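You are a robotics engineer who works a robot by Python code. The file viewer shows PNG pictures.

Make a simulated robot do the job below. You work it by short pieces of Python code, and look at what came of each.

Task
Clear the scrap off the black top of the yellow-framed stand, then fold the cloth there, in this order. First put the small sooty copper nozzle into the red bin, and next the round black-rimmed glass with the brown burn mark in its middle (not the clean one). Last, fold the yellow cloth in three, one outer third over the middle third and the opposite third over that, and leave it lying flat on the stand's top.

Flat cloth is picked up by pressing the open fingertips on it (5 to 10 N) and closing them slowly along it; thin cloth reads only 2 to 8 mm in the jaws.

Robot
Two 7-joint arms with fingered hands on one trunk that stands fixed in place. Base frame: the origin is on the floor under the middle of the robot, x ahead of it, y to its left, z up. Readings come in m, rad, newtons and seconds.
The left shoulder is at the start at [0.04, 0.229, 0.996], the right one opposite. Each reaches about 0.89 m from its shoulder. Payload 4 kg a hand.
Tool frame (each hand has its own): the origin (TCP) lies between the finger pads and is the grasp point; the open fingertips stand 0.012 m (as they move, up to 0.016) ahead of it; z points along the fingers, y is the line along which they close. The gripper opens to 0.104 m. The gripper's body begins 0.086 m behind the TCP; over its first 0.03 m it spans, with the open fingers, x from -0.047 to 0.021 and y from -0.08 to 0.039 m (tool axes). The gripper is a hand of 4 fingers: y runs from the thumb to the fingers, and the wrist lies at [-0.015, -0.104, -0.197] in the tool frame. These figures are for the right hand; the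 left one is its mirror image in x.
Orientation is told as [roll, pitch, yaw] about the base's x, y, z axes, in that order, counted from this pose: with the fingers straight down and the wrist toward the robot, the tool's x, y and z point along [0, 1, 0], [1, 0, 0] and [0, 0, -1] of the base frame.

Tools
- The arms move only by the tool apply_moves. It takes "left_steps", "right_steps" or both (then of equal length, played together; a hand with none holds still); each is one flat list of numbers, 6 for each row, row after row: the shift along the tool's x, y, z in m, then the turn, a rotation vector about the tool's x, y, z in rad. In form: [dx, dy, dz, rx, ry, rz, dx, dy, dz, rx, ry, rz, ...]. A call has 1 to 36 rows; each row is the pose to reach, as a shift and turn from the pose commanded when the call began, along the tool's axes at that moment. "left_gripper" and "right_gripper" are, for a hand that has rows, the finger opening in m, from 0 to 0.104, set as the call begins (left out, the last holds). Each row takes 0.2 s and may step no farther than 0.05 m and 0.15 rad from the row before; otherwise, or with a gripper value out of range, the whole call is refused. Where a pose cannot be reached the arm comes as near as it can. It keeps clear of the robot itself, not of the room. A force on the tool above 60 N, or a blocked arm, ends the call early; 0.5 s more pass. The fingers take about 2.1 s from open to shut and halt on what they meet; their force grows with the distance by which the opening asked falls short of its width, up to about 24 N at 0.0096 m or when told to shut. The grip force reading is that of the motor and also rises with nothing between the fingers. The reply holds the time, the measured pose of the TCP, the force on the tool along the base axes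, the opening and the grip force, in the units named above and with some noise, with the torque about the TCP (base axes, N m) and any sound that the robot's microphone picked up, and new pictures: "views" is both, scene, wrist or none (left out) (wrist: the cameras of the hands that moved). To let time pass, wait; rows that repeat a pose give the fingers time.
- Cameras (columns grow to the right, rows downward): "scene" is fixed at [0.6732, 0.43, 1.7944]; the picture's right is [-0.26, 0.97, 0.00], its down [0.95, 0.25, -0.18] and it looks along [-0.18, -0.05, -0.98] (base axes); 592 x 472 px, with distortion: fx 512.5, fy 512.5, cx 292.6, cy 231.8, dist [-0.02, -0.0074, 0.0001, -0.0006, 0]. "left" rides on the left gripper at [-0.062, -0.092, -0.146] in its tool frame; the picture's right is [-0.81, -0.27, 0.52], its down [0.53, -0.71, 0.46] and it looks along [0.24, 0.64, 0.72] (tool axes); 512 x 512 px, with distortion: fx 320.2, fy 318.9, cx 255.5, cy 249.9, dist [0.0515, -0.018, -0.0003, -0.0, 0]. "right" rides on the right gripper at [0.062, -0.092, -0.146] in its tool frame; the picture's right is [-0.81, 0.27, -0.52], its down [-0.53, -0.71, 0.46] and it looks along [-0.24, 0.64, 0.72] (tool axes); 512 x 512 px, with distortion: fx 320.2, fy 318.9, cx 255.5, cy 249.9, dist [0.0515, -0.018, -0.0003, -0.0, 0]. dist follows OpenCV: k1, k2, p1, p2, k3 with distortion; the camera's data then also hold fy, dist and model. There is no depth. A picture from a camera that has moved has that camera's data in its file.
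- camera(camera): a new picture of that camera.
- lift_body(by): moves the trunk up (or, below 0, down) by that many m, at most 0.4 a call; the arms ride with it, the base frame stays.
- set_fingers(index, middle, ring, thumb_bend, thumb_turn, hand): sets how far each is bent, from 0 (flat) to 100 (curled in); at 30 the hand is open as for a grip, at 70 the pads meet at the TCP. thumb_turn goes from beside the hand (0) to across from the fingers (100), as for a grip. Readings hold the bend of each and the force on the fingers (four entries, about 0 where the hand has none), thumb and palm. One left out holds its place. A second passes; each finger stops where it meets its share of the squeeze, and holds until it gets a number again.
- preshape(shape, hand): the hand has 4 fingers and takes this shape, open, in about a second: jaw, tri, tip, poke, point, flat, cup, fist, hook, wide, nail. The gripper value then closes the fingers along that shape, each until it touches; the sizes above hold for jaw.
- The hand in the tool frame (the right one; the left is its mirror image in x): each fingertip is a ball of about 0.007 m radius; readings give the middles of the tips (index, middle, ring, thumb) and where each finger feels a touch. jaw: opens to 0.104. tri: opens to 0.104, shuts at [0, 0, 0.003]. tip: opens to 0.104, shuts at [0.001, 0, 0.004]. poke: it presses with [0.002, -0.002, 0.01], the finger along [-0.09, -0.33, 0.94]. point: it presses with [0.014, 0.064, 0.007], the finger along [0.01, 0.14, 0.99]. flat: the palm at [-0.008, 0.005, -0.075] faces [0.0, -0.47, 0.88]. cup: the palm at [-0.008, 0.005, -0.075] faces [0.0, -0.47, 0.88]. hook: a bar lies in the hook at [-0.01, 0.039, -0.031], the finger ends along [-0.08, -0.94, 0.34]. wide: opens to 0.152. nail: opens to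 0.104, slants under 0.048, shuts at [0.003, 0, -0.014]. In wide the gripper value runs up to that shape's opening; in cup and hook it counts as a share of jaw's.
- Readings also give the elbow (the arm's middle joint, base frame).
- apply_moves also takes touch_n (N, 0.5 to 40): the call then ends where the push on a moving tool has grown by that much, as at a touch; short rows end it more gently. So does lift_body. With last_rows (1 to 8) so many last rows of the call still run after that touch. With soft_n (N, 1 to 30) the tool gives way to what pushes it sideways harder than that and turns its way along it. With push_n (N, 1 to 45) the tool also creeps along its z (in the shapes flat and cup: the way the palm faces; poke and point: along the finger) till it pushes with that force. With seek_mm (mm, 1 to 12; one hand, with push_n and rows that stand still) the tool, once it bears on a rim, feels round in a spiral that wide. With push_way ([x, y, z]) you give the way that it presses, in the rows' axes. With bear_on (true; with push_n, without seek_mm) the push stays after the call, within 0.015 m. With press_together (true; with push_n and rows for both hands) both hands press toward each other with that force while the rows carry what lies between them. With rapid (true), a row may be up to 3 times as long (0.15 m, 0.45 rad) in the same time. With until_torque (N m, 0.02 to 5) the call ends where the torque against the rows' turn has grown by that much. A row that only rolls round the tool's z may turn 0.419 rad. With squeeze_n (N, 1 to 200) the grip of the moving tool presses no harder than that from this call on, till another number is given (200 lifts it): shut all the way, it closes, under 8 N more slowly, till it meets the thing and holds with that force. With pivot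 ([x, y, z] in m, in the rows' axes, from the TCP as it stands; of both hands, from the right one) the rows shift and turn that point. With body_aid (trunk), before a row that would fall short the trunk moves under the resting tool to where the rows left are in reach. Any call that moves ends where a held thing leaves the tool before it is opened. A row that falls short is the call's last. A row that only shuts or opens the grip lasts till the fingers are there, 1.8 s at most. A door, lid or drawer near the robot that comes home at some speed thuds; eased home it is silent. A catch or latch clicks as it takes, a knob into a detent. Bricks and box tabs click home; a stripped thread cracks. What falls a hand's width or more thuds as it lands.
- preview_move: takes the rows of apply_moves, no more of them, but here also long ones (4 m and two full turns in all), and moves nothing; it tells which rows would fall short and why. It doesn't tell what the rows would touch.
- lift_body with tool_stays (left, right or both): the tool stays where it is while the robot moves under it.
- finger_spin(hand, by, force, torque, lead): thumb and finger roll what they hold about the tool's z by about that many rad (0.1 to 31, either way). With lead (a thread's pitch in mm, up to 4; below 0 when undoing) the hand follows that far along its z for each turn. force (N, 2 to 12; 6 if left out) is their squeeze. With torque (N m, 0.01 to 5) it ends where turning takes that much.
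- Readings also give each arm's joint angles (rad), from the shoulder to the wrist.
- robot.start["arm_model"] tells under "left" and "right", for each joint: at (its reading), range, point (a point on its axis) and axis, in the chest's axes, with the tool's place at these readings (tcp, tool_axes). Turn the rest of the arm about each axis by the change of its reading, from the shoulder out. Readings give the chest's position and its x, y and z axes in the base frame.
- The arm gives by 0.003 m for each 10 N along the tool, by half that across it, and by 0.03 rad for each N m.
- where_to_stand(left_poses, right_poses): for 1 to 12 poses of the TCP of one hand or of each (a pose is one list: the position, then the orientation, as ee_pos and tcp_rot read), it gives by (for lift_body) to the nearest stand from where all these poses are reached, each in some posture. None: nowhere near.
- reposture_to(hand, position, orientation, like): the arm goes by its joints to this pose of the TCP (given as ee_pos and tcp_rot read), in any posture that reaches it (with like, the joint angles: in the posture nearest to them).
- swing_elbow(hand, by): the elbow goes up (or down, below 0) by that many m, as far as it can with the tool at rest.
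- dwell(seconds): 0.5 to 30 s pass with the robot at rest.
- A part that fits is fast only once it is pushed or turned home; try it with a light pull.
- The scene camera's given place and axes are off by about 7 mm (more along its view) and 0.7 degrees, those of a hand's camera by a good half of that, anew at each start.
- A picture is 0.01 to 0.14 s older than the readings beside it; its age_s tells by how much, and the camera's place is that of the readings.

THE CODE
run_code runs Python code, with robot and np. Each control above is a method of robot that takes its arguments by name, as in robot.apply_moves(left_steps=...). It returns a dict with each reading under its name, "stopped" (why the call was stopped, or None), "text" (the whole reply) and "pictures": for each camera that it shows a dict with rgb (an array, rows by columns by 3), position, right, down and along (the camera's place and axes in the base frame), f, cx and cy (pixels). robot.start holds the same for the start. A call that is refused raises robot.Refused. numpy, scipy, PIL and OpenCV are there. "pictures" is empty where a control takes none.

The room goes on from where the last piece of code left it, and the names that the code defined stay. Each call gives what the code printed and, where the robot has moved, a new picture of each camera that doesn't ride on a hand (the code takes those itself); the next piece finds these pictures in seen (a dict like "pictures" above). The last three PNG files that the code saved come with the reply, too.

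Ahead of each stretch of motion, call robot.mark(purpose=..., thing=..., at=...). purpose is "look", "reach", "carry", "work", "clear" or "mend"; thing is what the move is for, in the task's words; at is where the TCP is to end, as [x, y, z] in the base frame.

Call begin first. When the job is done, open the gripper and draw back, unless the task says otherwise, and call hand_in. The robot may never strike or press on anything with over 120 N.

Request:
begin()

```text
The code runs in /workdir/runs/start0.
clock: 0.0
left_ee_pos: [0.4296, 0.4615, 1.0468]
left_tcp_rot: [0.001, 0.0, -0.004]
left_ft_force: [-0.5, -0.3, 0.1]
left_moment: [0.01, -0.03, 0.01]
left_gripper_width: 0.1039
left_finger_force: 0.1
left_shape: jaw
left_bend: [30.0, 30.0, 30.0, 30.0, 97.0]
left_finger forces: [0.1, 0.0, 0.1, 0.0, 0.0, 0.0]
left_fingertips: [[-0.0057, 0.058, 0.0033], [0.0111, 0.0593, 0.0039], [0.028, 0.0601, 0.0], [0.0004, -0.0593, 0.0019]]
left_joint angles: [0.237, 1.81, 0.353, 1.864, 1.758, -1.431, 0.368]
left_elbow: [0.0469, 0.5616, 1.0922]
right_ee_pos: [0.4911, 0.0106, 0.9412]
right_tcp_rot: [0.001, 0.0, 0.001]
right_ft_force: [0.3, -0.1, -0.1]
right_moment: [-0.02, -0.02, -0.02]
right_gripper_width: 0.1034
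right_finger_force: 0.0
right_shape: jaw
right_bend: [30.0, 30.0, 30.0, 30.0, 97.0]
right_finger forces: [0.0, 0.1, 0.0, 0.1, 0.1, 0.0]
right_fingertips: [[0.0056, 0.0578, 0.004], [-0.0107, 0.0585, 0.0047], [-0.0277, 0.0592, -0.0006], [-0.0003, -0.0589, 0.0023]]
right_joint angles: [1.897, 0.349, -1.473, 1.93, -1.869, 1.662, -1.59]
right_elbow: [0.3529, -0.319, 1.1055]
trunk travel left (down, up): [-0.2, 0.307]
chest position: [0.0125, 0.001, 0.9962]
chest axes: [[0.9999, -0.0002, -0.0134], [0.0002, 1.0, 0.0], [0.0134, 0.0, 0.9999]]
at 0 s; pictures: scene
```

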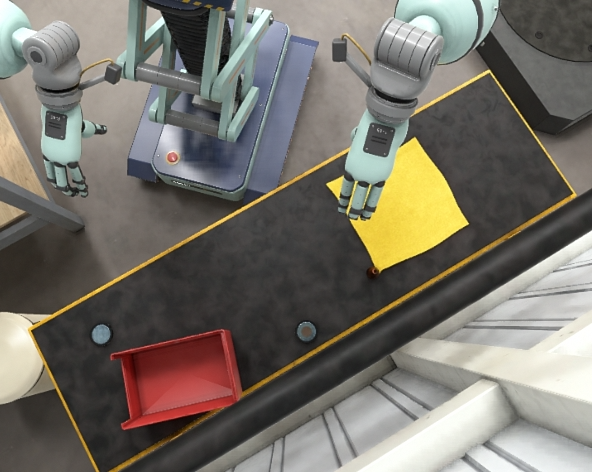

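```python
import cv2, json
from PIL import Image
print(robot.start.keys())
print(robot.start['arm_model'])
def save(p,name,scale=1,crop=None):
    im=Image.fromarray(np.asarray(p['rgb']).astype(np.uint8))
    if crop: im=im.crop(crop)
    im=im.resize((int(im.width*scale),int(im.height*scale)),Image.BICUBIC); im.save(name)
s=robot.camera(camera='scene'); print(s['text']); S0=s['pictures']['scene']
print({k:v for k,v in S0.items() if k!='rgb'})
l=robot.camera(camera='left'); L0=l['pictures']['left']
r=robot.camera(camera='right'); R0=r['pictures']['right']
print({k:v for k,v in L0.items() if k!='rgb'})
print({k:v for k,v in R0.items() if k!='rgb'})
save(S0,'s.png',2.5); save(L0,'l.png',2); save(R0,'r.png',2)
```

```text
dict_keys(['stopped', 'text', 'clock', 'left_ee_pos', 'left_tcp_rot', 'left_ft_force', 'left_moment', 'left_gripper_width', 'left_finger_force', 'left_shape', 'left_bend', 'left_finger forces', 'left_fingertips', 'left_joint angles', 'left_elbow', 'right_ee_pos', 'right_tcp_rot', 'right_ft_force', 'right_moment', 'right_gripper_width', 'right_finger_force', 'right_shape', 'right_bend', 'right_finger forces', 'right_fingertips', 'right_joint angles', 'right_elbow', 'trunk travel left (down, up)', 'chest position', 'chest axes', 'pictures', 'arm_model'])
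{'left': {'at': [0.23702, 1.81078, 0.35186, 1.86331, 1.75737, -1.43169, 0.36826], 'range': [[-1.15192, 2.96706], [-0.40143, 2.56563], [-2.56563, 2.56563], [0.03491, 2.51327], [-2.86234, 2.86234], [-2.00713, 2.00713], [-3.00197, 3.00197]], 'point': [[0.0266, 0.1579, 0.0007], [0.0266, 0.2289, 0.0007], [0.0206, 0.3293, 0.0245], [0.0315, 0.561, 0.097], [0.1186, 0.5524, 0.1557], [0.2921, 0.4755, 0.2559], [0.3263, 0.4755, 0.2129]], 'axis': [[0.0, -1.0, 0.0], [0.9688, 0.0, 0.2478], [0.0589, -0.9714, -0.2302], [0.5599, 0.2231, -0.798], [-0.8083, 0.3586, -0.4669], [-0.2827, -0.9321, -0.2264], [-0.6234, -0.0008, 0.7819]], 'slides': [False, False, False, False, False, False, False], 'tcp': [0.4018, 0.4607, 0.0615], 'tool_axes': [[0.0013, 1.0, 0.0021], [0.9996, -0.0014, 0.0274], [0.0274, 0.002, -0.9996]]}, 'right': {'at': [1.89787, 0.34959, -1.47323, 1.93121, -1.87012, 1.66173, -1.5893], 'range': [[-1.15192, 2.96706], [-0.40143, 2.56563], [-2.56563, 2.56563], [0.03491, 2.51327], [-2.86234, 2.86234], [-2.00713, 2.00713], [-3.00197, 3.00197]], 'point': [[0.0266, -0.158, 0.0007], [0.0266, -0.2289, 0.0007], [0.1182, -0.2643, 0.0331], [0.3405, -0.3185, 0.1151], [0.3646, -0.2177, 0.1344], [0.3556, -0.0041, 0.152], [0.3899, -0.0041, 0.109]], 'axis': [[0.0, -1.0, 0.0], [0.334, 0.0, -0.9426], [0.8856, -0.3426, 0.3137], [-0.3638, -0.0915, 0.927], [-0.042, 0.9958, 0.0818], [-0.7819, 0.0182, -0.6231], [0.6232, -0.0008, -0.782]], 'slides': [False, False, False, False, False, False, False], 'tcp': [0.4653, 0.0107, -0.0424], 'tool_axes': [[0.0003, 1.0, -0.0007], [0.9996, -0.0003, 0.0271], [0.0271, -0.0007, -0.9996]]}}
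taken
{'position': array([0.6732, 0.43  , 1.7944]), 'right': array([-0.2592,  0.9658,  0.    ]), 'down': array([ 0.9498,  0.2549, -0.1816]), 'along': array([-0.1754, -0.0471, -0.9834]), 'f': 512.5, 'cx': 292.6, 'cy': 231.8, 'fy': 512.5, 'dist': array([-0.02  , -0.0074,  0.0001, -0.0006,  0.    ]), 'model': 'radial', 'age_s': 0.103}
{'position': array([0.3367, 0.3995, 1.1933]), 'right': array([-0.2762, -0.8086, -0.5194]), 'down': array([-0.7118,  0.5352, -0.4549]), 'along': array([ 0.6459,  0.244 , -0.7234]), 'f': 320.2, 'cx': 255.5, 'cy': 249.9, 'fy': 318.9, 'dist': array([ 0.0515, -0.018 , -0.0003, -0.    ,  0.    ]), 'model': 'radial', 'age_s': 0.102}
{'position': array([0.3997, 0.0735, 1.087 ]), 'right': array([ 0.2748, -0.8101,  0.5179]), 'down': array([-0.7125, -0.5333, -0.4561]), 'along': array([ 0.6457, -0.2437, -0.7237]), 'f': 320.2, 'cx': 255.5, 'cy': 249.9, 'fy': 318.9, 'dist': array([ 0.0515, -0.018 , -0.0003, -0.    ,  0.    ]), 'model': 'radial', 'age_s': 0.109}
at 0 s; pictures: s.png, l.png, r.png
```

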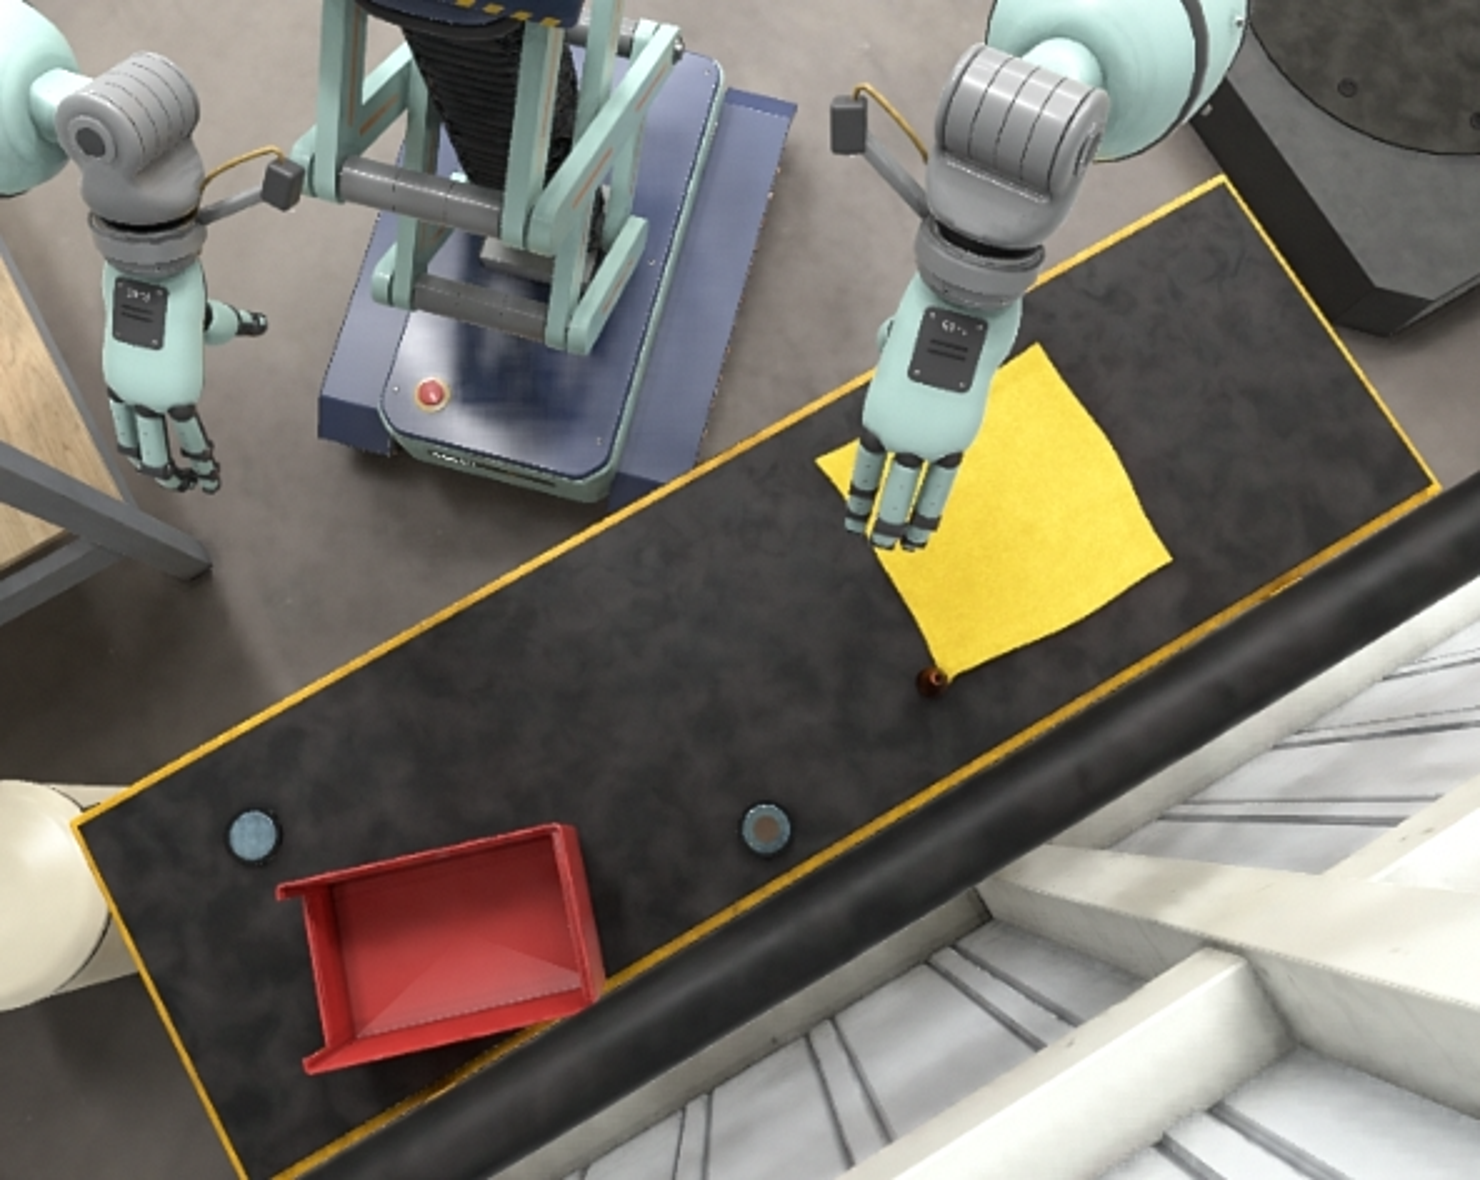

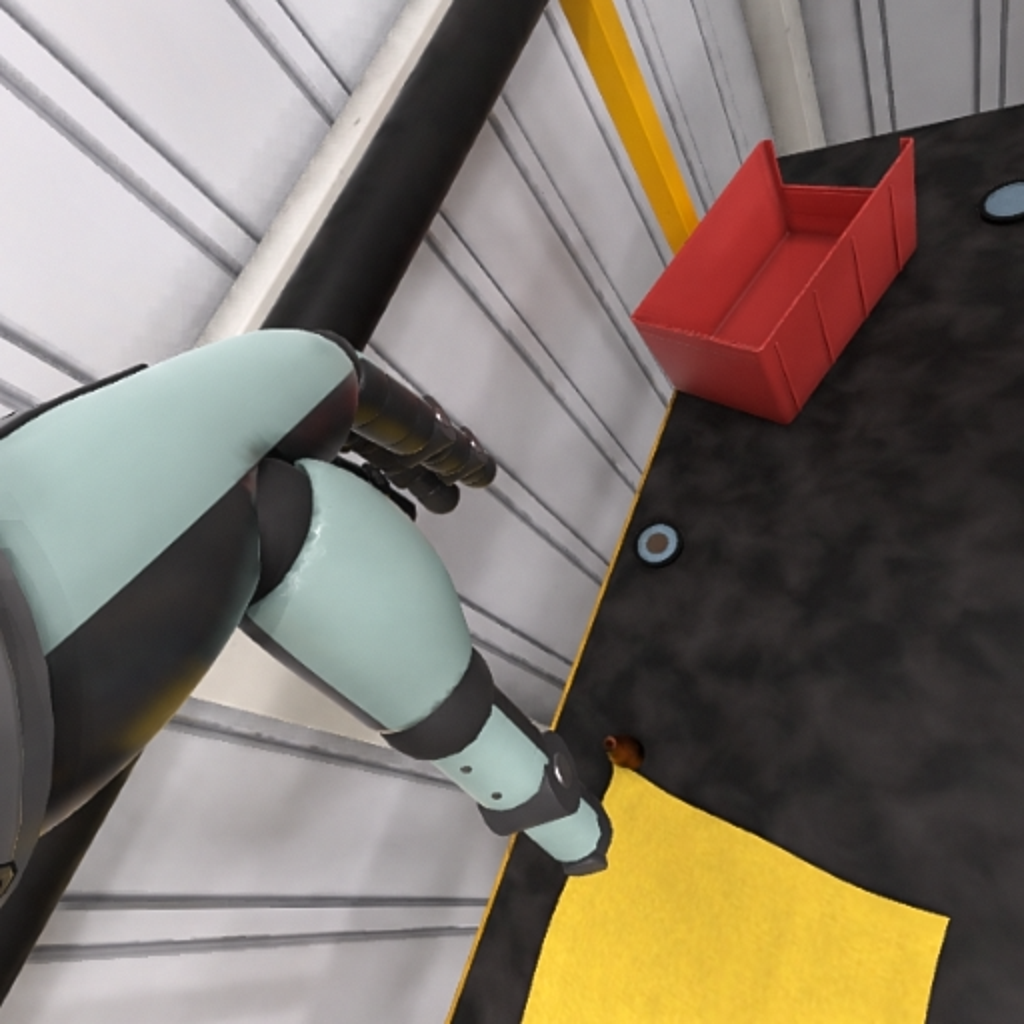

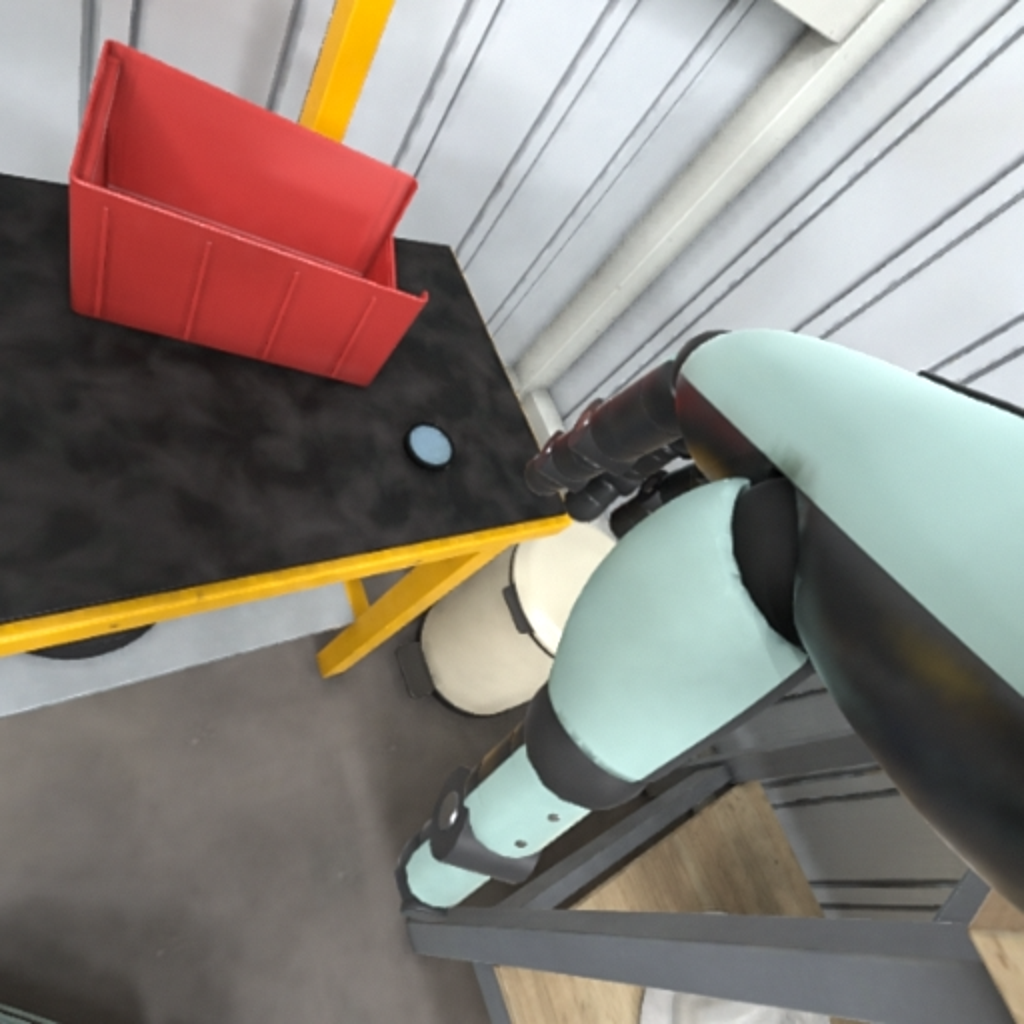

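```python
from scipy.spatial.transform import Rotation as Rot
np.set_printoptions(precision=4,suppress=True,linewidth=160)
def K(p): return np.array([[p['f'],0,p['cx']],[0,p['fy'],p['cy']],[0,0,1.]])
def CR(p): return np.array([p['right'],p['down'],p['along']]).T
def ray(p,u,v):
    x=cv2.undistortPoints(np.array([[[u,v]]],float),K(p),np.array(p['dist']))[0,0]
    d=CR(p)@np.array([x[0],x[1],1.]); return np.array(p['position']),d/np.linalg.norm(d)
def onz(p,u,v,z):
    o,d=ray(p,u,v); return o+d*(z-o[2])/d[2]
def proj(p,X):
    X=np.atleast_2d(np.array(X,float)); Xc=(X-p['position'])@CR(p)
    uv,_=cv2.projectPoints(Xc,np.zeros(3),np.zeros(3),K(p),np.array(p['dist'])); return uv[:,0]
def tri(*obs):
    A=np.zeros((3,3));b=np.zeros(3);rs=[]
    for p,u,v in obs:
        o,d=ray(p,u,v);M=np.eye(3)-np.outer(d,d);A+=M;b+=M@o;rs.append((o,M))
    X=np.linalg.solve(A,b);return X,np.array([np.linalg.norm(M@(X-o)) for o,M in rs])
def crop(p,cx,cy,h,scale):
    im=Image.fromarray(np.asarray(p['rgb']).astype(np.uint8)).crop((cx-h,cy-h,cx+h,cy+h))
    return im.resize((2*h*scale,2*h*scale),Image.BICUBIC)
def tile(ims,name,gam=1):
    W=sum(i.width for i in ims);H=max(i.height for i in ims);o=Image.new('RGB',(W,H));x=0
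    for i in ims:o.paste(i,(x,0));x+=i.width
    a=(255*(np.asarray(o)/255.)**gam).astype(np.uint8); Image.fromarray(a).save(name)
def sp(u,v): return (S0,u/2.5-.3,v/2.5-.3)
def lp(u,v): return (L0,u/2-.25,v/2-.25)
def rp(u,v): return (R0,u/2-.25,v/2-.25)
print('burnt',tri(sp(767,828),lp(658,543)))
print('clean',tri(sp(254,835),rp(430,445),lp(1008,200)))
print('noz tip',tri(sp(937,678),lp(611,744)))
print('cloth c1',tri(sp(815,460),lp(949,918)))
print('cloth c2',tri(sp(948,680),lp(615,768)))
print('bin near left top',tri(sp(572,826),lp(759,351),rp(72,178)))
print('bin far left top',tri(sp(600,1000),lp(635,318),rp(108,42)))
print('bin near right top',tri(sp(279,888),lp(910,139),rp(427,294)))
print('bin far right top',tri(sp(307,1072),lp(768,141),rp(415,180)))
print('bin near left bottom',tri(lp(789,423),rp(73,311)))
print('stand corner', tri(sp(75,825),rp(568,518)))
tile([crop(S0,373,272,20,12),crop(L0,311,375,20,12)],'a.png',.6)
tile([crop(S0,306,331,20,12),crop(L0,329,272,20,12),crop(R0,215,222,20,12)],'b.png',.6)
```

```text
burnt (array([0.6749, 0.461 , 0.642 ]), array([0.0013, 0.0013]))
clean (array([0.8025, 0.0218, 0.6367]), array([0.0035, 0.0051, 0.0044]))
noz tip (array([0.5122, 0.5708, 0.6784]), array([0.0013, 0.0013]))
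cloth c1 (array([0.3407, 0.4193, 0.6518]), array([0.0005, 0.0005]))
cloth c2 (array([0.5057, 0.5863, 0.6422]), array([0.0003, 0.0003]))
bin near left top (array([0.7174, 0.3001, 0.7518]), array([0.0089, 0.003 , 0.0064]))
bin far left top (array([0.839 , 0.3612, 0.7566]), array([0.0067, 0.0018, 0.0061]))
bin near right top (array([0.8226, 0.0955, 0.7566]), array([0.0034, 0.0032, 0.0063]))
bin far right top (array([0.9486, 0.1581, 0.7525]), array([0.004 , 0.0032, 0.0056]))
bin near left bottom (array([0.724 , 0.2939, 0.6308]), array([0.0006, 0.0006]))
stand corner (array([ 0.8355, -0.1448,  0.6226]), array([0.0032, 0.0032]))
at 0 s; pictures: a.png, b.png
```

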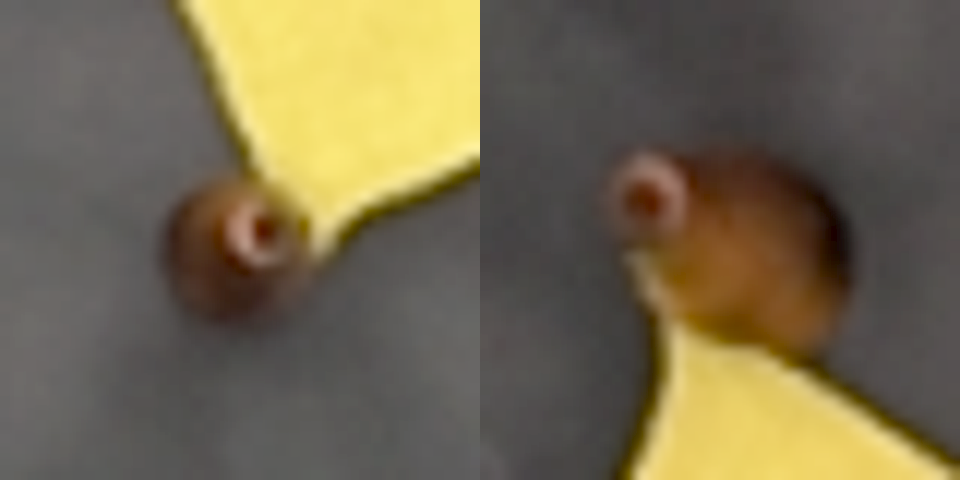

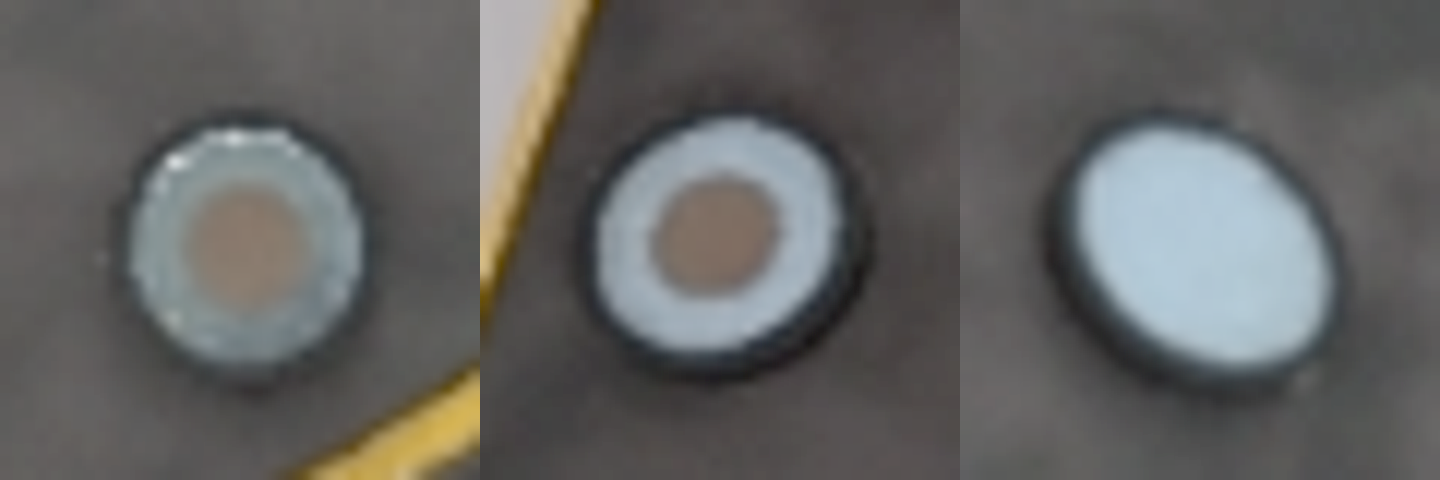

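```python
def plane(p,a,b):
    o,d1=ray(p,*a);_,d2=ray(p,*b);n=np.cross(d1,d2);n/=np.linalg.norm(n);return n,n@o
def line2(P1,P2):
    d=np.cross(P1[0],P2[0]);d/=np.linalg.norm(d)
    A=np.array([P1[0],P2[0],d]);X=np.linalg.solve(A,[P1[1],P2[1],d@np.array([.6,.6,.9])]);return X,d
# rail centre
Ps=plane(S0,(500/2.5,1120/2.5),(1450/2.5,545/2.5))
Pl=plane(L0,(497/2,0),(320/2,310/2))
print('rail',line2(Ps,Pl))
Ps2=plane(S0,(300/2.5,1165/2.5),(1430/2.5,487/2.5)); Pl2=plane(L0,(672/2,395/2),(453/2,1020/2))
print('back edge',line2(Ps2,Pl2))
Ps3=plane(S0,(80/2.5,828/2.5),(1222/2.5,183/2.5)); Pr3=plane(R0,(0,622/2),(560/2,515/2))
print('front edge',line2(Ps3,Pr3))
def rect(p,z,x0,x1,y0,y1,ppm):
    xs=np.arange(x1,x0,-1/ppm);ys=np.arange(y1,y0,-1/ppm)
    X,Y=np.meshgrid(xs,ys,indexing='ij');P=np.stack([X,Y,np.full_like(X,z)],-1).reshape(-1,3)
    Xc=(P-p['position'])@CR(p);x=Xc[:,0]/Xc[:,2];y=Xc[:,1]/Xc[:,2];r2=x*x+y*y;k=p['dist']
    f=1+k[0]*r2+k[1]*r2*r2
    u=p['f']*(x*f+2*k[2]*x*y+k[3]*(r2+2*x*x))+p['cx'];v=p['fy']*(y*f+k[2]*(r2+2*y*y)+2*k[3]*x*y)+p['cy']
    bad=(Xc[:,2]<.01)|(r2>2.);u[bad]=-10
    im=cv2.remap(np.asarray(p['rgb']).astype(np.uint8),u.reshape(X.shape).astype(np.float32),v.reshape(X.shape).astype(np.float32),cv2.INTER_CUBIC)
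    im=np.ascontiguousarray(im)
    st=.1 if ppm<1500 else .05 if ppm<3500 else .02
    for x in np.arange(np.ceil(x0/st)*st,x1,st):
        r=int((x1-x)*ppm);cv2.line(im,(0,r),(im.shape[1],r),(0,255,255),1);cv2.putText(im,'%.2f'%x,(2,r-2),0,.45,(0,255,0),1)
    for y in np.arange(np.ceil(y0/st)*st,y1,st):
        c=int((y1-y)*ppm);cv2.line(im,(c,0),(c,im.shape[0]),(0,255,255),1);cv2.putText(im,'%.2f'%y,(c+2,12),0,.45,(0,255,0),1)
    return Image.fromarray(im)
rect(S0,.635,0,1.2,-.25,1.05,900).save('a.png')
rect(L0,.635,0,1.2,-.25,1.05,900).save('b.png')
```

```text
rail (array([0.6092, 0.6081, 1.0279]), array([ 0.7094, -0.7048, -0.0064]))
back edge (array([0.6029, 0.5975, 0.6283]), array([ 0.7094, -0.7047,  0.014 ]))
front edge (array([0.3457, 0.3518, 0.6259]), array([-0.708 ,  0.706 ,  0.0176]))
at 0 s; pictures: a.png, b.png
```

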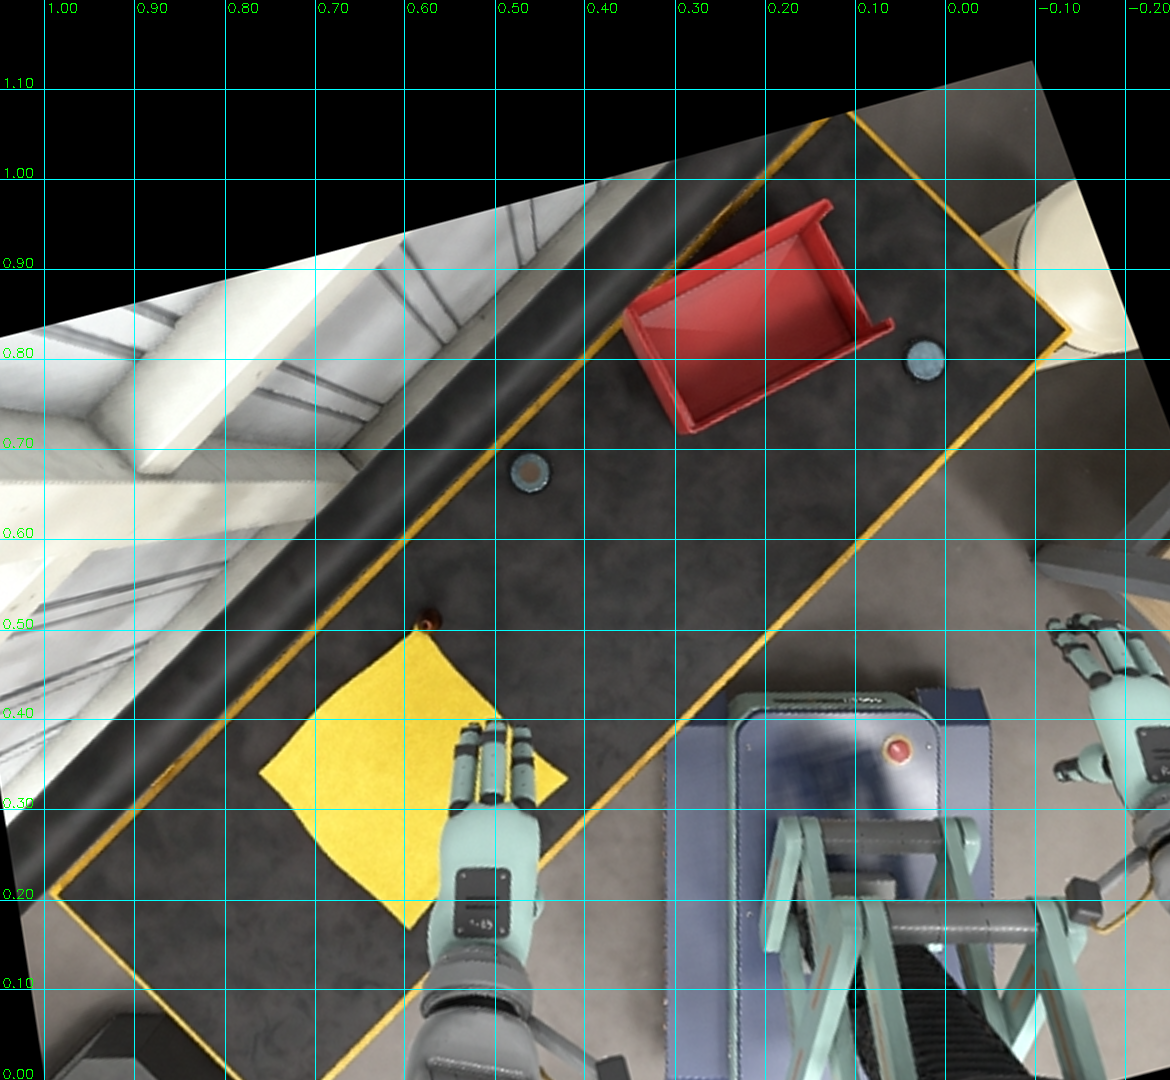

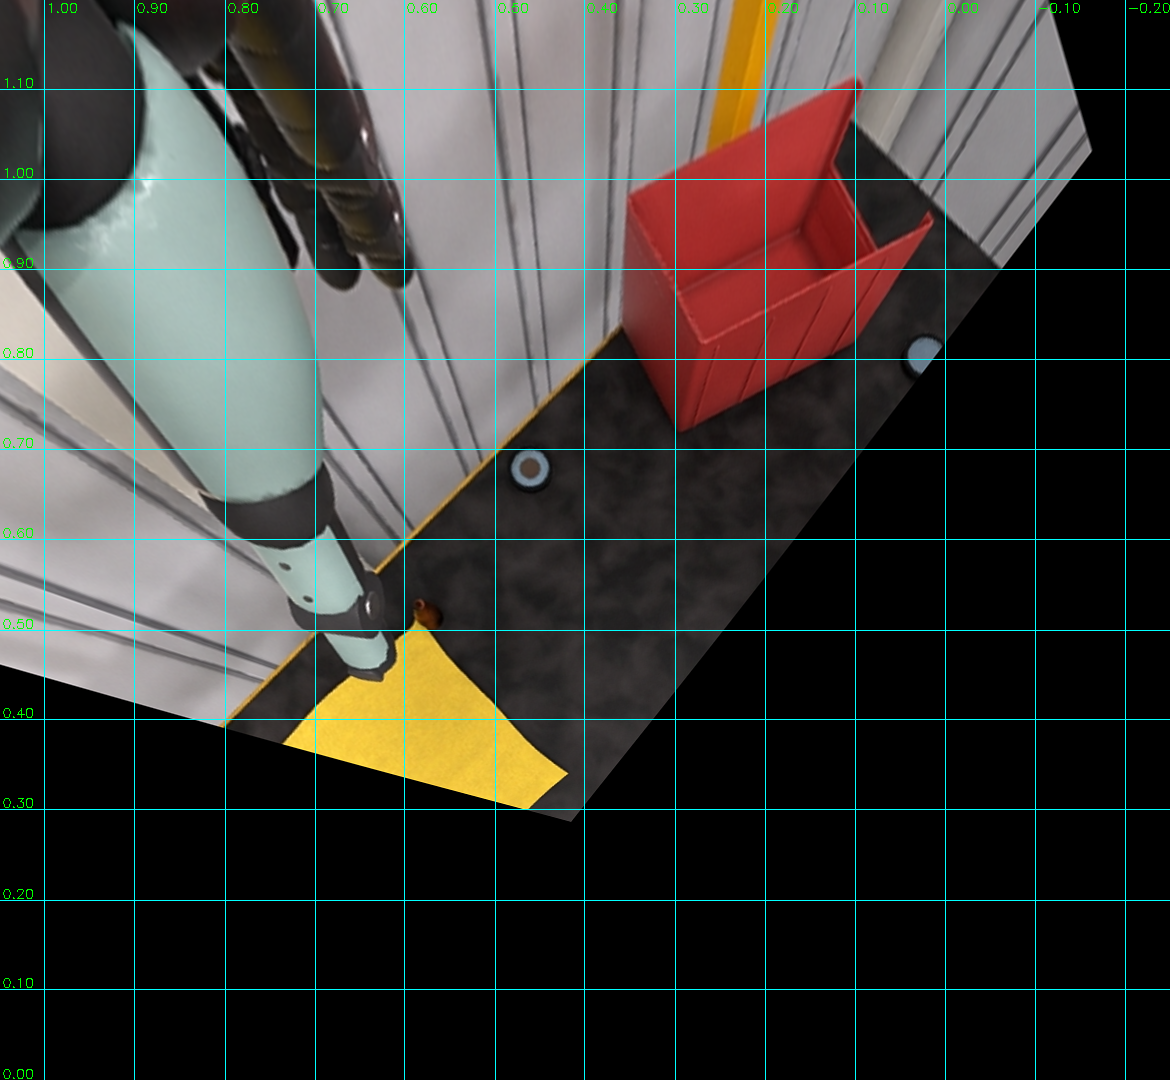

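```python
from scipy.optimize import least_squares
AM=robot.start['arm_model']
B0=np.array([[0,1,0],[1,0,0],[0,0,-1.]]).T
def Rrpy(r): return Rot.from_euler('xyz',r).as_matrix()@B0
def rpy(R): return Rot.from_matrix(R@B0.T).as_euler('xyz')
CP=np.array(robot.start['chest position']);CA=np.array(robot.start['chest axes']).T
def fk(q,hand='left',cp=None):
    m=AM[hand];R=np.eye(3);t=np.zeros(3);pts=[]
    for i in range(7):
        p=np.array(m['point'][i]);a=np.array(m['axis'][i]);a=a/np.linalg.norm(a)
        pts.append(R@p+t)
        Ri=Rot.from_rotvec(a*(q[i]-m['at'][i])).as_matrix()
        t=R@(p-Ri@p)+t;R=R@Ri
    cp=CP if cp is None else cp
    P=cp+CA@(R@np.array(m['tcp'])+t);RR=CA@R@np.array(m['tool_axes']).T
    return P,RR,np.array([cp+CA@p for p in pts])
q0=np.array(robot.start['left_joint angles'])
P,R,pts=fk(q0);print(P,rpy(R));print(pts)
for e in [0.035,.1,.2,.3,.5]:
    q=q0.copy();q[3]=e;pt=fk(q)[2];print(e,np.linalg.norm(pt[5]-pt[1]))
for pos,o in [([.513,.573,.65],[0,0,.8]),([.675,.461,.64],[0,0,-.3]),([.78,.26,.70],[0,0,-.3]),([.79,.26,.70],[0,0,-.3]),([.80,.26,.70],[0,0,-.3]),([.81,.25,.70],[0,0,-.3]),([.82,.24,.70],[0,0,-.3]),([.80,.26,.70],[0,-.2,-.3]),([.82,.24,.70],[0,-.2,-.3])]:
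    r=robot.where_to_stand(left_poses=[pos+o]); R=Rrpy(o);w=np.array(pos)+R@[.015,-.104,-.197]
    print(pos,o,r['text'],'wrist',w,np.linalg.norm((w-pts[1])[:2]))
def avg(cam,n=8):
    ps=[robot.camera(camera=cam)['pictures'][cam] for i in range(n)]
    p=dict(ps[-1]);p['rgb']=np.mean([x['rgb'].astype(float) for x in ps],0).round().astype(np.uint8);return p
S0=avg('scene');L0=avg('left');R0=avg('right')
save(S0,'a.png',6,(100,305,260,445));save(L0,'b.png',6,(305,60,470,220));save(R0,'c.png',5,(20,10,230,210))
```

```text
[0.4152 0.4611 1.0525] [ 0.0012 -0.0154 -0.0032]
[[0.0391 0.1589 0.9965]
 [0.0392 0.2299 0.9965]
 [0.0335 0.3303 1.0203]
 [0.0455 0.5621 1.0925]
 [0.1333 0.5534 1.1502]
 [0.3079 0.4763 1.2482]
 [0.3416 0.4762 1.2048]]
0.035 0.6609404617643179
0.1 0.6621975279662168
0.2 0.6627681461173655
0.3 0.6616852980502121
0.5 0.6545742475142866
[0.513, 0.573, 0.65] [0, 0, 0.8] by: 0.0 wrist [0.4298 0.5088 0.847 ] 0.48000534310490833
[0.675, 0.461, 0.64] [0, 0, -0.3] by: -0.1 wrist [0.5801 0.5061 0.837 ] 0.607346494678537
[0.78, 0.26, 0.7] [0, 0, -0.3] by: None wrist [0.6851 0.3051 0.897 ] 0.6502845168518634
[0.79, 0.26, 0.7] [0, 0, -0.3] by: None wrist [0.6951 0.3051 0.897 ] 0.6602184933958444
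[0.8, 0.26, 0.7] [0, 0, -0.3] by: None wrist [0.7051 0.3051 0.897 ] 0.6701544338333484
[0.81, 0.25, 0.7] [0, 0, -0.3] by: None wrist [0.7151 0.2951 0.897 ] 0.6790597042782907
[0.82, 0.24, 0.7] [0, 0, -0.3] by: None wrist [0.7251 0.2851 0.897 ] 0.688140391753415
[0.8, 0.26, 0.7] [0, -0.2, -0.3] by: None wrist [0.6697 0.316  0.8724] 0.6363705953979194
[0.82, 0.24, 0.7] [0, -0.2, -0.3] by: None wrist [0.6897 0.296  0.8724] 0.6538679216939244
at 0 s; pictures: scene, a.png, b.png, c.png
```

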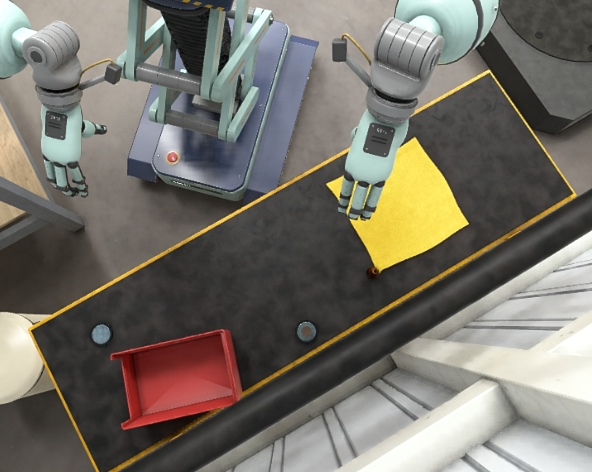

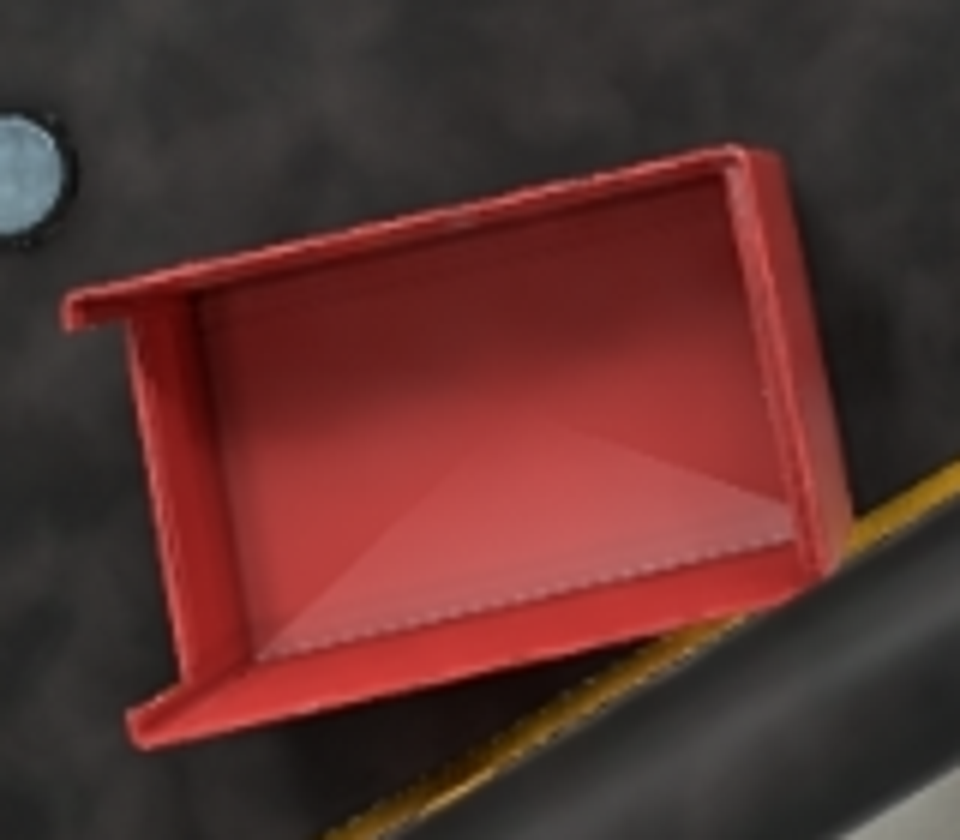

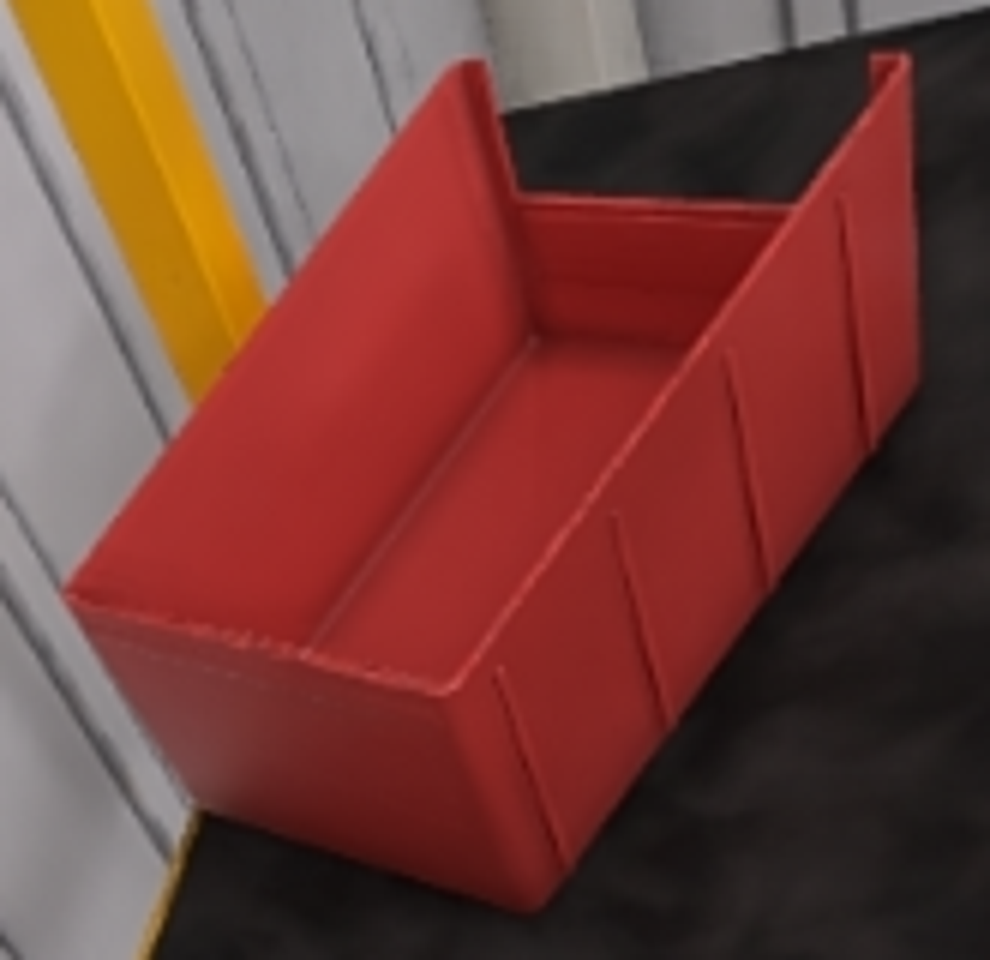

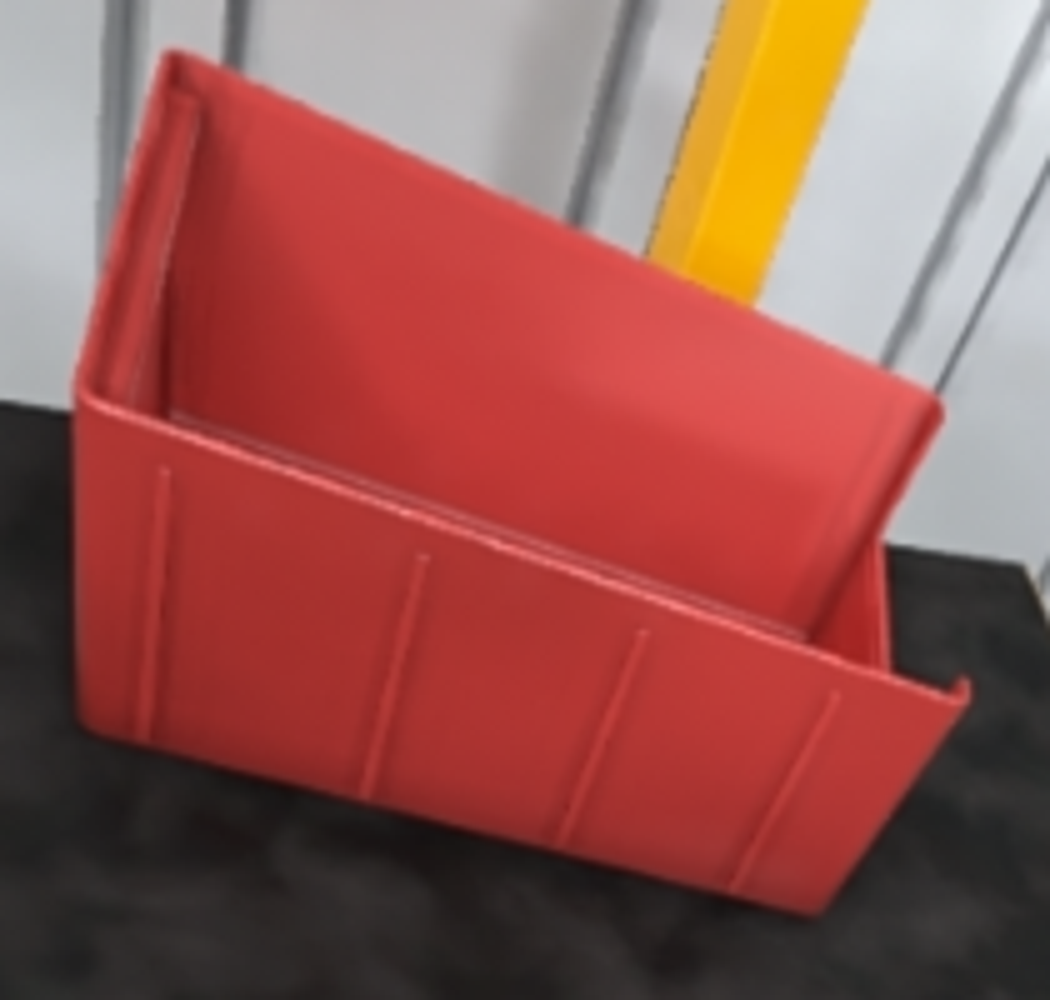

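```python
def s6(u,v): return (S0,100+u/6-.5,305+v/6-.5)
def l6(u,v): return (L0,305+u/6-.5,60+v/6-.5)
def r5(u,v): return (R0,20+u/5-.5,10+v/5-.5)
for n,o in dict(NL=(s6(740,148),l6(452,692),r5(80,390)),FL=(s6(815,580),l6(66,595),r5(170,52)),NR=(s6(66,296),l6(906,55),r5(966,700)),FR=(s6(140,748),l6(460,62),r5(940,395))).items():
    print(n,tri(*o),tri(*o[:2])[0],tri(*o[1:])[0])
    for z in (.75,):
        print('   ',[onz(*x,z)[:2] for x in o])
print('floor FR',tri(s6(255,660),l6(535,340)))
print('bottom NL',tri(l6(535,912),r5(82,728)),'bottom NR',tri(l6(920,385),r5(818,914)))
st=dict(robot.start)
def cur(hand='left'): return np.array(st[hand+'_ee_pos']),Rrpy(st[hand+'_tcp_rot'])
def rows(poses,base):
    P,R=base;out=[]
    for p,r in poses: out+=list(R.T@(np.array(p)-P))+list(Rot.from_matrix(R.T@r).as_rotvec())
    return [float(x) for x in out]
for pos,o in [([.76,.26,.80],[0,0,-.3]),([.78,.26,.70],[0,0,-.3]),([.78,.26,.80],[0,0,-.3]),([.80,.26,.72],[0,-.2,-.3]),([.80,.26,.80],[0,-.2,-.3]),([.80,.26,.72],[0,-.4,-.3]),([.675,.461,.64],[0,0,-.3]),([.675,.461,.64],[0,0,.3])]:
    r=robot.preview_move(left_steps=rows([(pos,Rrpy(o))],cur()));print(pos,o,r['text'])
print(r.keys())
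```

```text
NL (array([0.7163, 0.2958, 0.7554]), array([0.0022, 0.0014, 0.0034])) [0.7145 0.297  0.7558] [0.7199 0.2956 0.7525]
    [array([0.7148, 0.2964]), array([0.7195, 0.2955]), array([0.7251, 0.298 ])]
FL (array([0.8419, 0.36  , 0.757 ]), array([0.0015, 0.0026, 0.0032])) [0.8405 0.361  0.7566] [0.8479 0.3616 0.7529]
    [array([0.8416, 0.3592]), array([0.8481, 0.3617]), array([0.8553, 0.3652])]
NR (array([0.8215, 0.0936, 0.755 ]), array([0.0031, 0.003 , 0.0049])) [0.8189 0.0974 0.7575] [0.8336 0.0898 0.7463]
    [array([0.8196, 0.0939]), array([0.8273, 0.0934]), array([0.8313, 0.0895])]
FR (array([0.9501, 0.16  , 0.7545]), array([0.0039, 0.0023, 0.006 ])) [0.9482 0.1625 0.7535] [0.9589 0.1574 0.7499]
    [array([0.9493, 0.1625]), array([0.953 , 0.1596]), array([0.9654, 0.1574])]
floor FR (array([0.9387, 0.1649, 0.6396]), array([0.0001, 0.0001]))
bottom NL (array([0.7247, 0.2948, 0.6298]), array([0.0005, 0.0005])) bottom NR (array([0.8322, 0.0948, 0.6234]), array([0.0021, 0.0021]))
[0.76, 0.26, 0.8] [0, 0, -0.3] left hand would fall short: row 1 (row 1: joint 1, 2 at its end (1 is at the shoulder); short by 0.054 m and 0.035 rad; another posture of the arm reaches the last pose; with body_aid the robot looks for a place from which the rows are in reach)
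left fingertips at the last pose, as now bent (base frame): [[0.813, 0.238, 0.796], [0.819, 0.254, 0.795], [0.825, 0.27, 0.799], [0.703, 0.278, 0.797]]
[0.78, 0.26, 0.7] [0, 0, -0.3] left hand would fall short: row 1 (row 1: joint 1, 2 at its end (1 is at the shoulder); short by 0.111 m and 0.052 rad; another posture of the arm reaches the last pose; with body_aid the robot looks for a place from which the rows are in reach)
left fingertips at the last pose, as now bent (base frame): [[0.834, 0.238, 0.696], [0.839, 0.254, 0.695], [0.845, 0.27, 0.699], [0.723, 0.278, 0.697]]
[0.78, 0.26, 0.8] [0, 0, -0.3] left hand would fall short: row 1 (row 1: joint 1, 2 at its end (1 is at the shoulder); short by 0.073 m and 0.052 rad; another posture of the arm reaches the last pose; with body_aid the robot looks for a place from which the rows are in reach)
left fingertips at the last pose, as now bent (base frame): [[0.833, 0.238, 0.796], [0.839, 0.254, 0.795], [0.845, 0.27, 0.799], [0.723, 0.278, 0.797]]
[0.8, 0.26, 0.72] [0, -0.2, -0.3] left hand would fall short: row 1 (row 1: joint 1, 2 at its end (1 is at the shoulder); short by 0.099 m and 0.07 rad; another posture of the arm reaches the last pose; with body_aid the robot looks for a place from which the rows are in reach)
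left fingertips at the last pose, as now bent (base frame): [[0.853, 0.238, 0.728], [0.859, 0.254, 0.727], [0.864, 0.27, 0.731], [0.745, 0.278, 0.705]]
[0.8, 0.26, 0.8] [0, -0.2, -0.3] left hand would fall short: row 1 (row 1: joint 1, 2 at its end (1 is at the shoulder); short by 0.065 m and 0.052 rad; another posture of the arm reaches the last pose; with body_aid the robot looks for a place from which the rows are in reach)
left fingertips at the last pose, as now bent (base frame): [[0.853, 0.238, 0.808], [0.859, 0.254, 0.807], [0.864, 0.27, 0.811], [0.745, 0.277, 0.785]]
[0.8, 0.26, 0.72] [0, -0.4, -0.3] left hand would fall short: row 1 (row 1: joint 1, 2 at its end (1 is at the shoulder); short by 0.092 m and 0.087 rad; another posture of the arm reaches the last pose; with body_aid the robot looks for a place from which the rows are in reach)
left fingertips at the last pose, as now bent (base frame): [[0.85, 0.239, 0.739], [0.856, 0.255, 0.739], [0.861, 0.271, 0.743], [0.749, 0.276, 0.694]]
[0.675, 0.461, 0.64] [0, 0, -0.3] left hand would fall short: row 1 (row 1: joint 1, 5 at its end (1 is at the shoulder); short by 0.069 m and 0.052 rad; another posture of the arm reaches the last pose; with body_aid the robot looks for a place from which the rows are in reach)
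left fingertips at the last pose, as now bent (base frame): [[0.728, 0.439, 0.636], [0.734, 0.455, 0.635], [0.74, 0.471, 0.639], [0.618, 0.479, 0.637]]
[0.675, 0.461, 0.64] [0, 0, 0.3] left hand would fall short: row 1 (row 1: joint 1, 2 at its end (1 is at the shoulder); short by 0.04 m and 0.017 rad; another posture of the arm reaches the last pose; with body_aid the robot looks for a place from which the rows are in reach)
left fingertips at the last pose, as now bent (base frame): [[0.732, 0.473, 0.636], [0.728, 0.49, 0.635], [0.723, 0.506, 0.639], [0.618, 0.444, 0.637]]
dict_keys(['stopped', 'text', 'left hand would fall short', 'left fingertips at the last pose, as now bent (base frame)', 'pictures'])
at 0 s; pictures: scene
```

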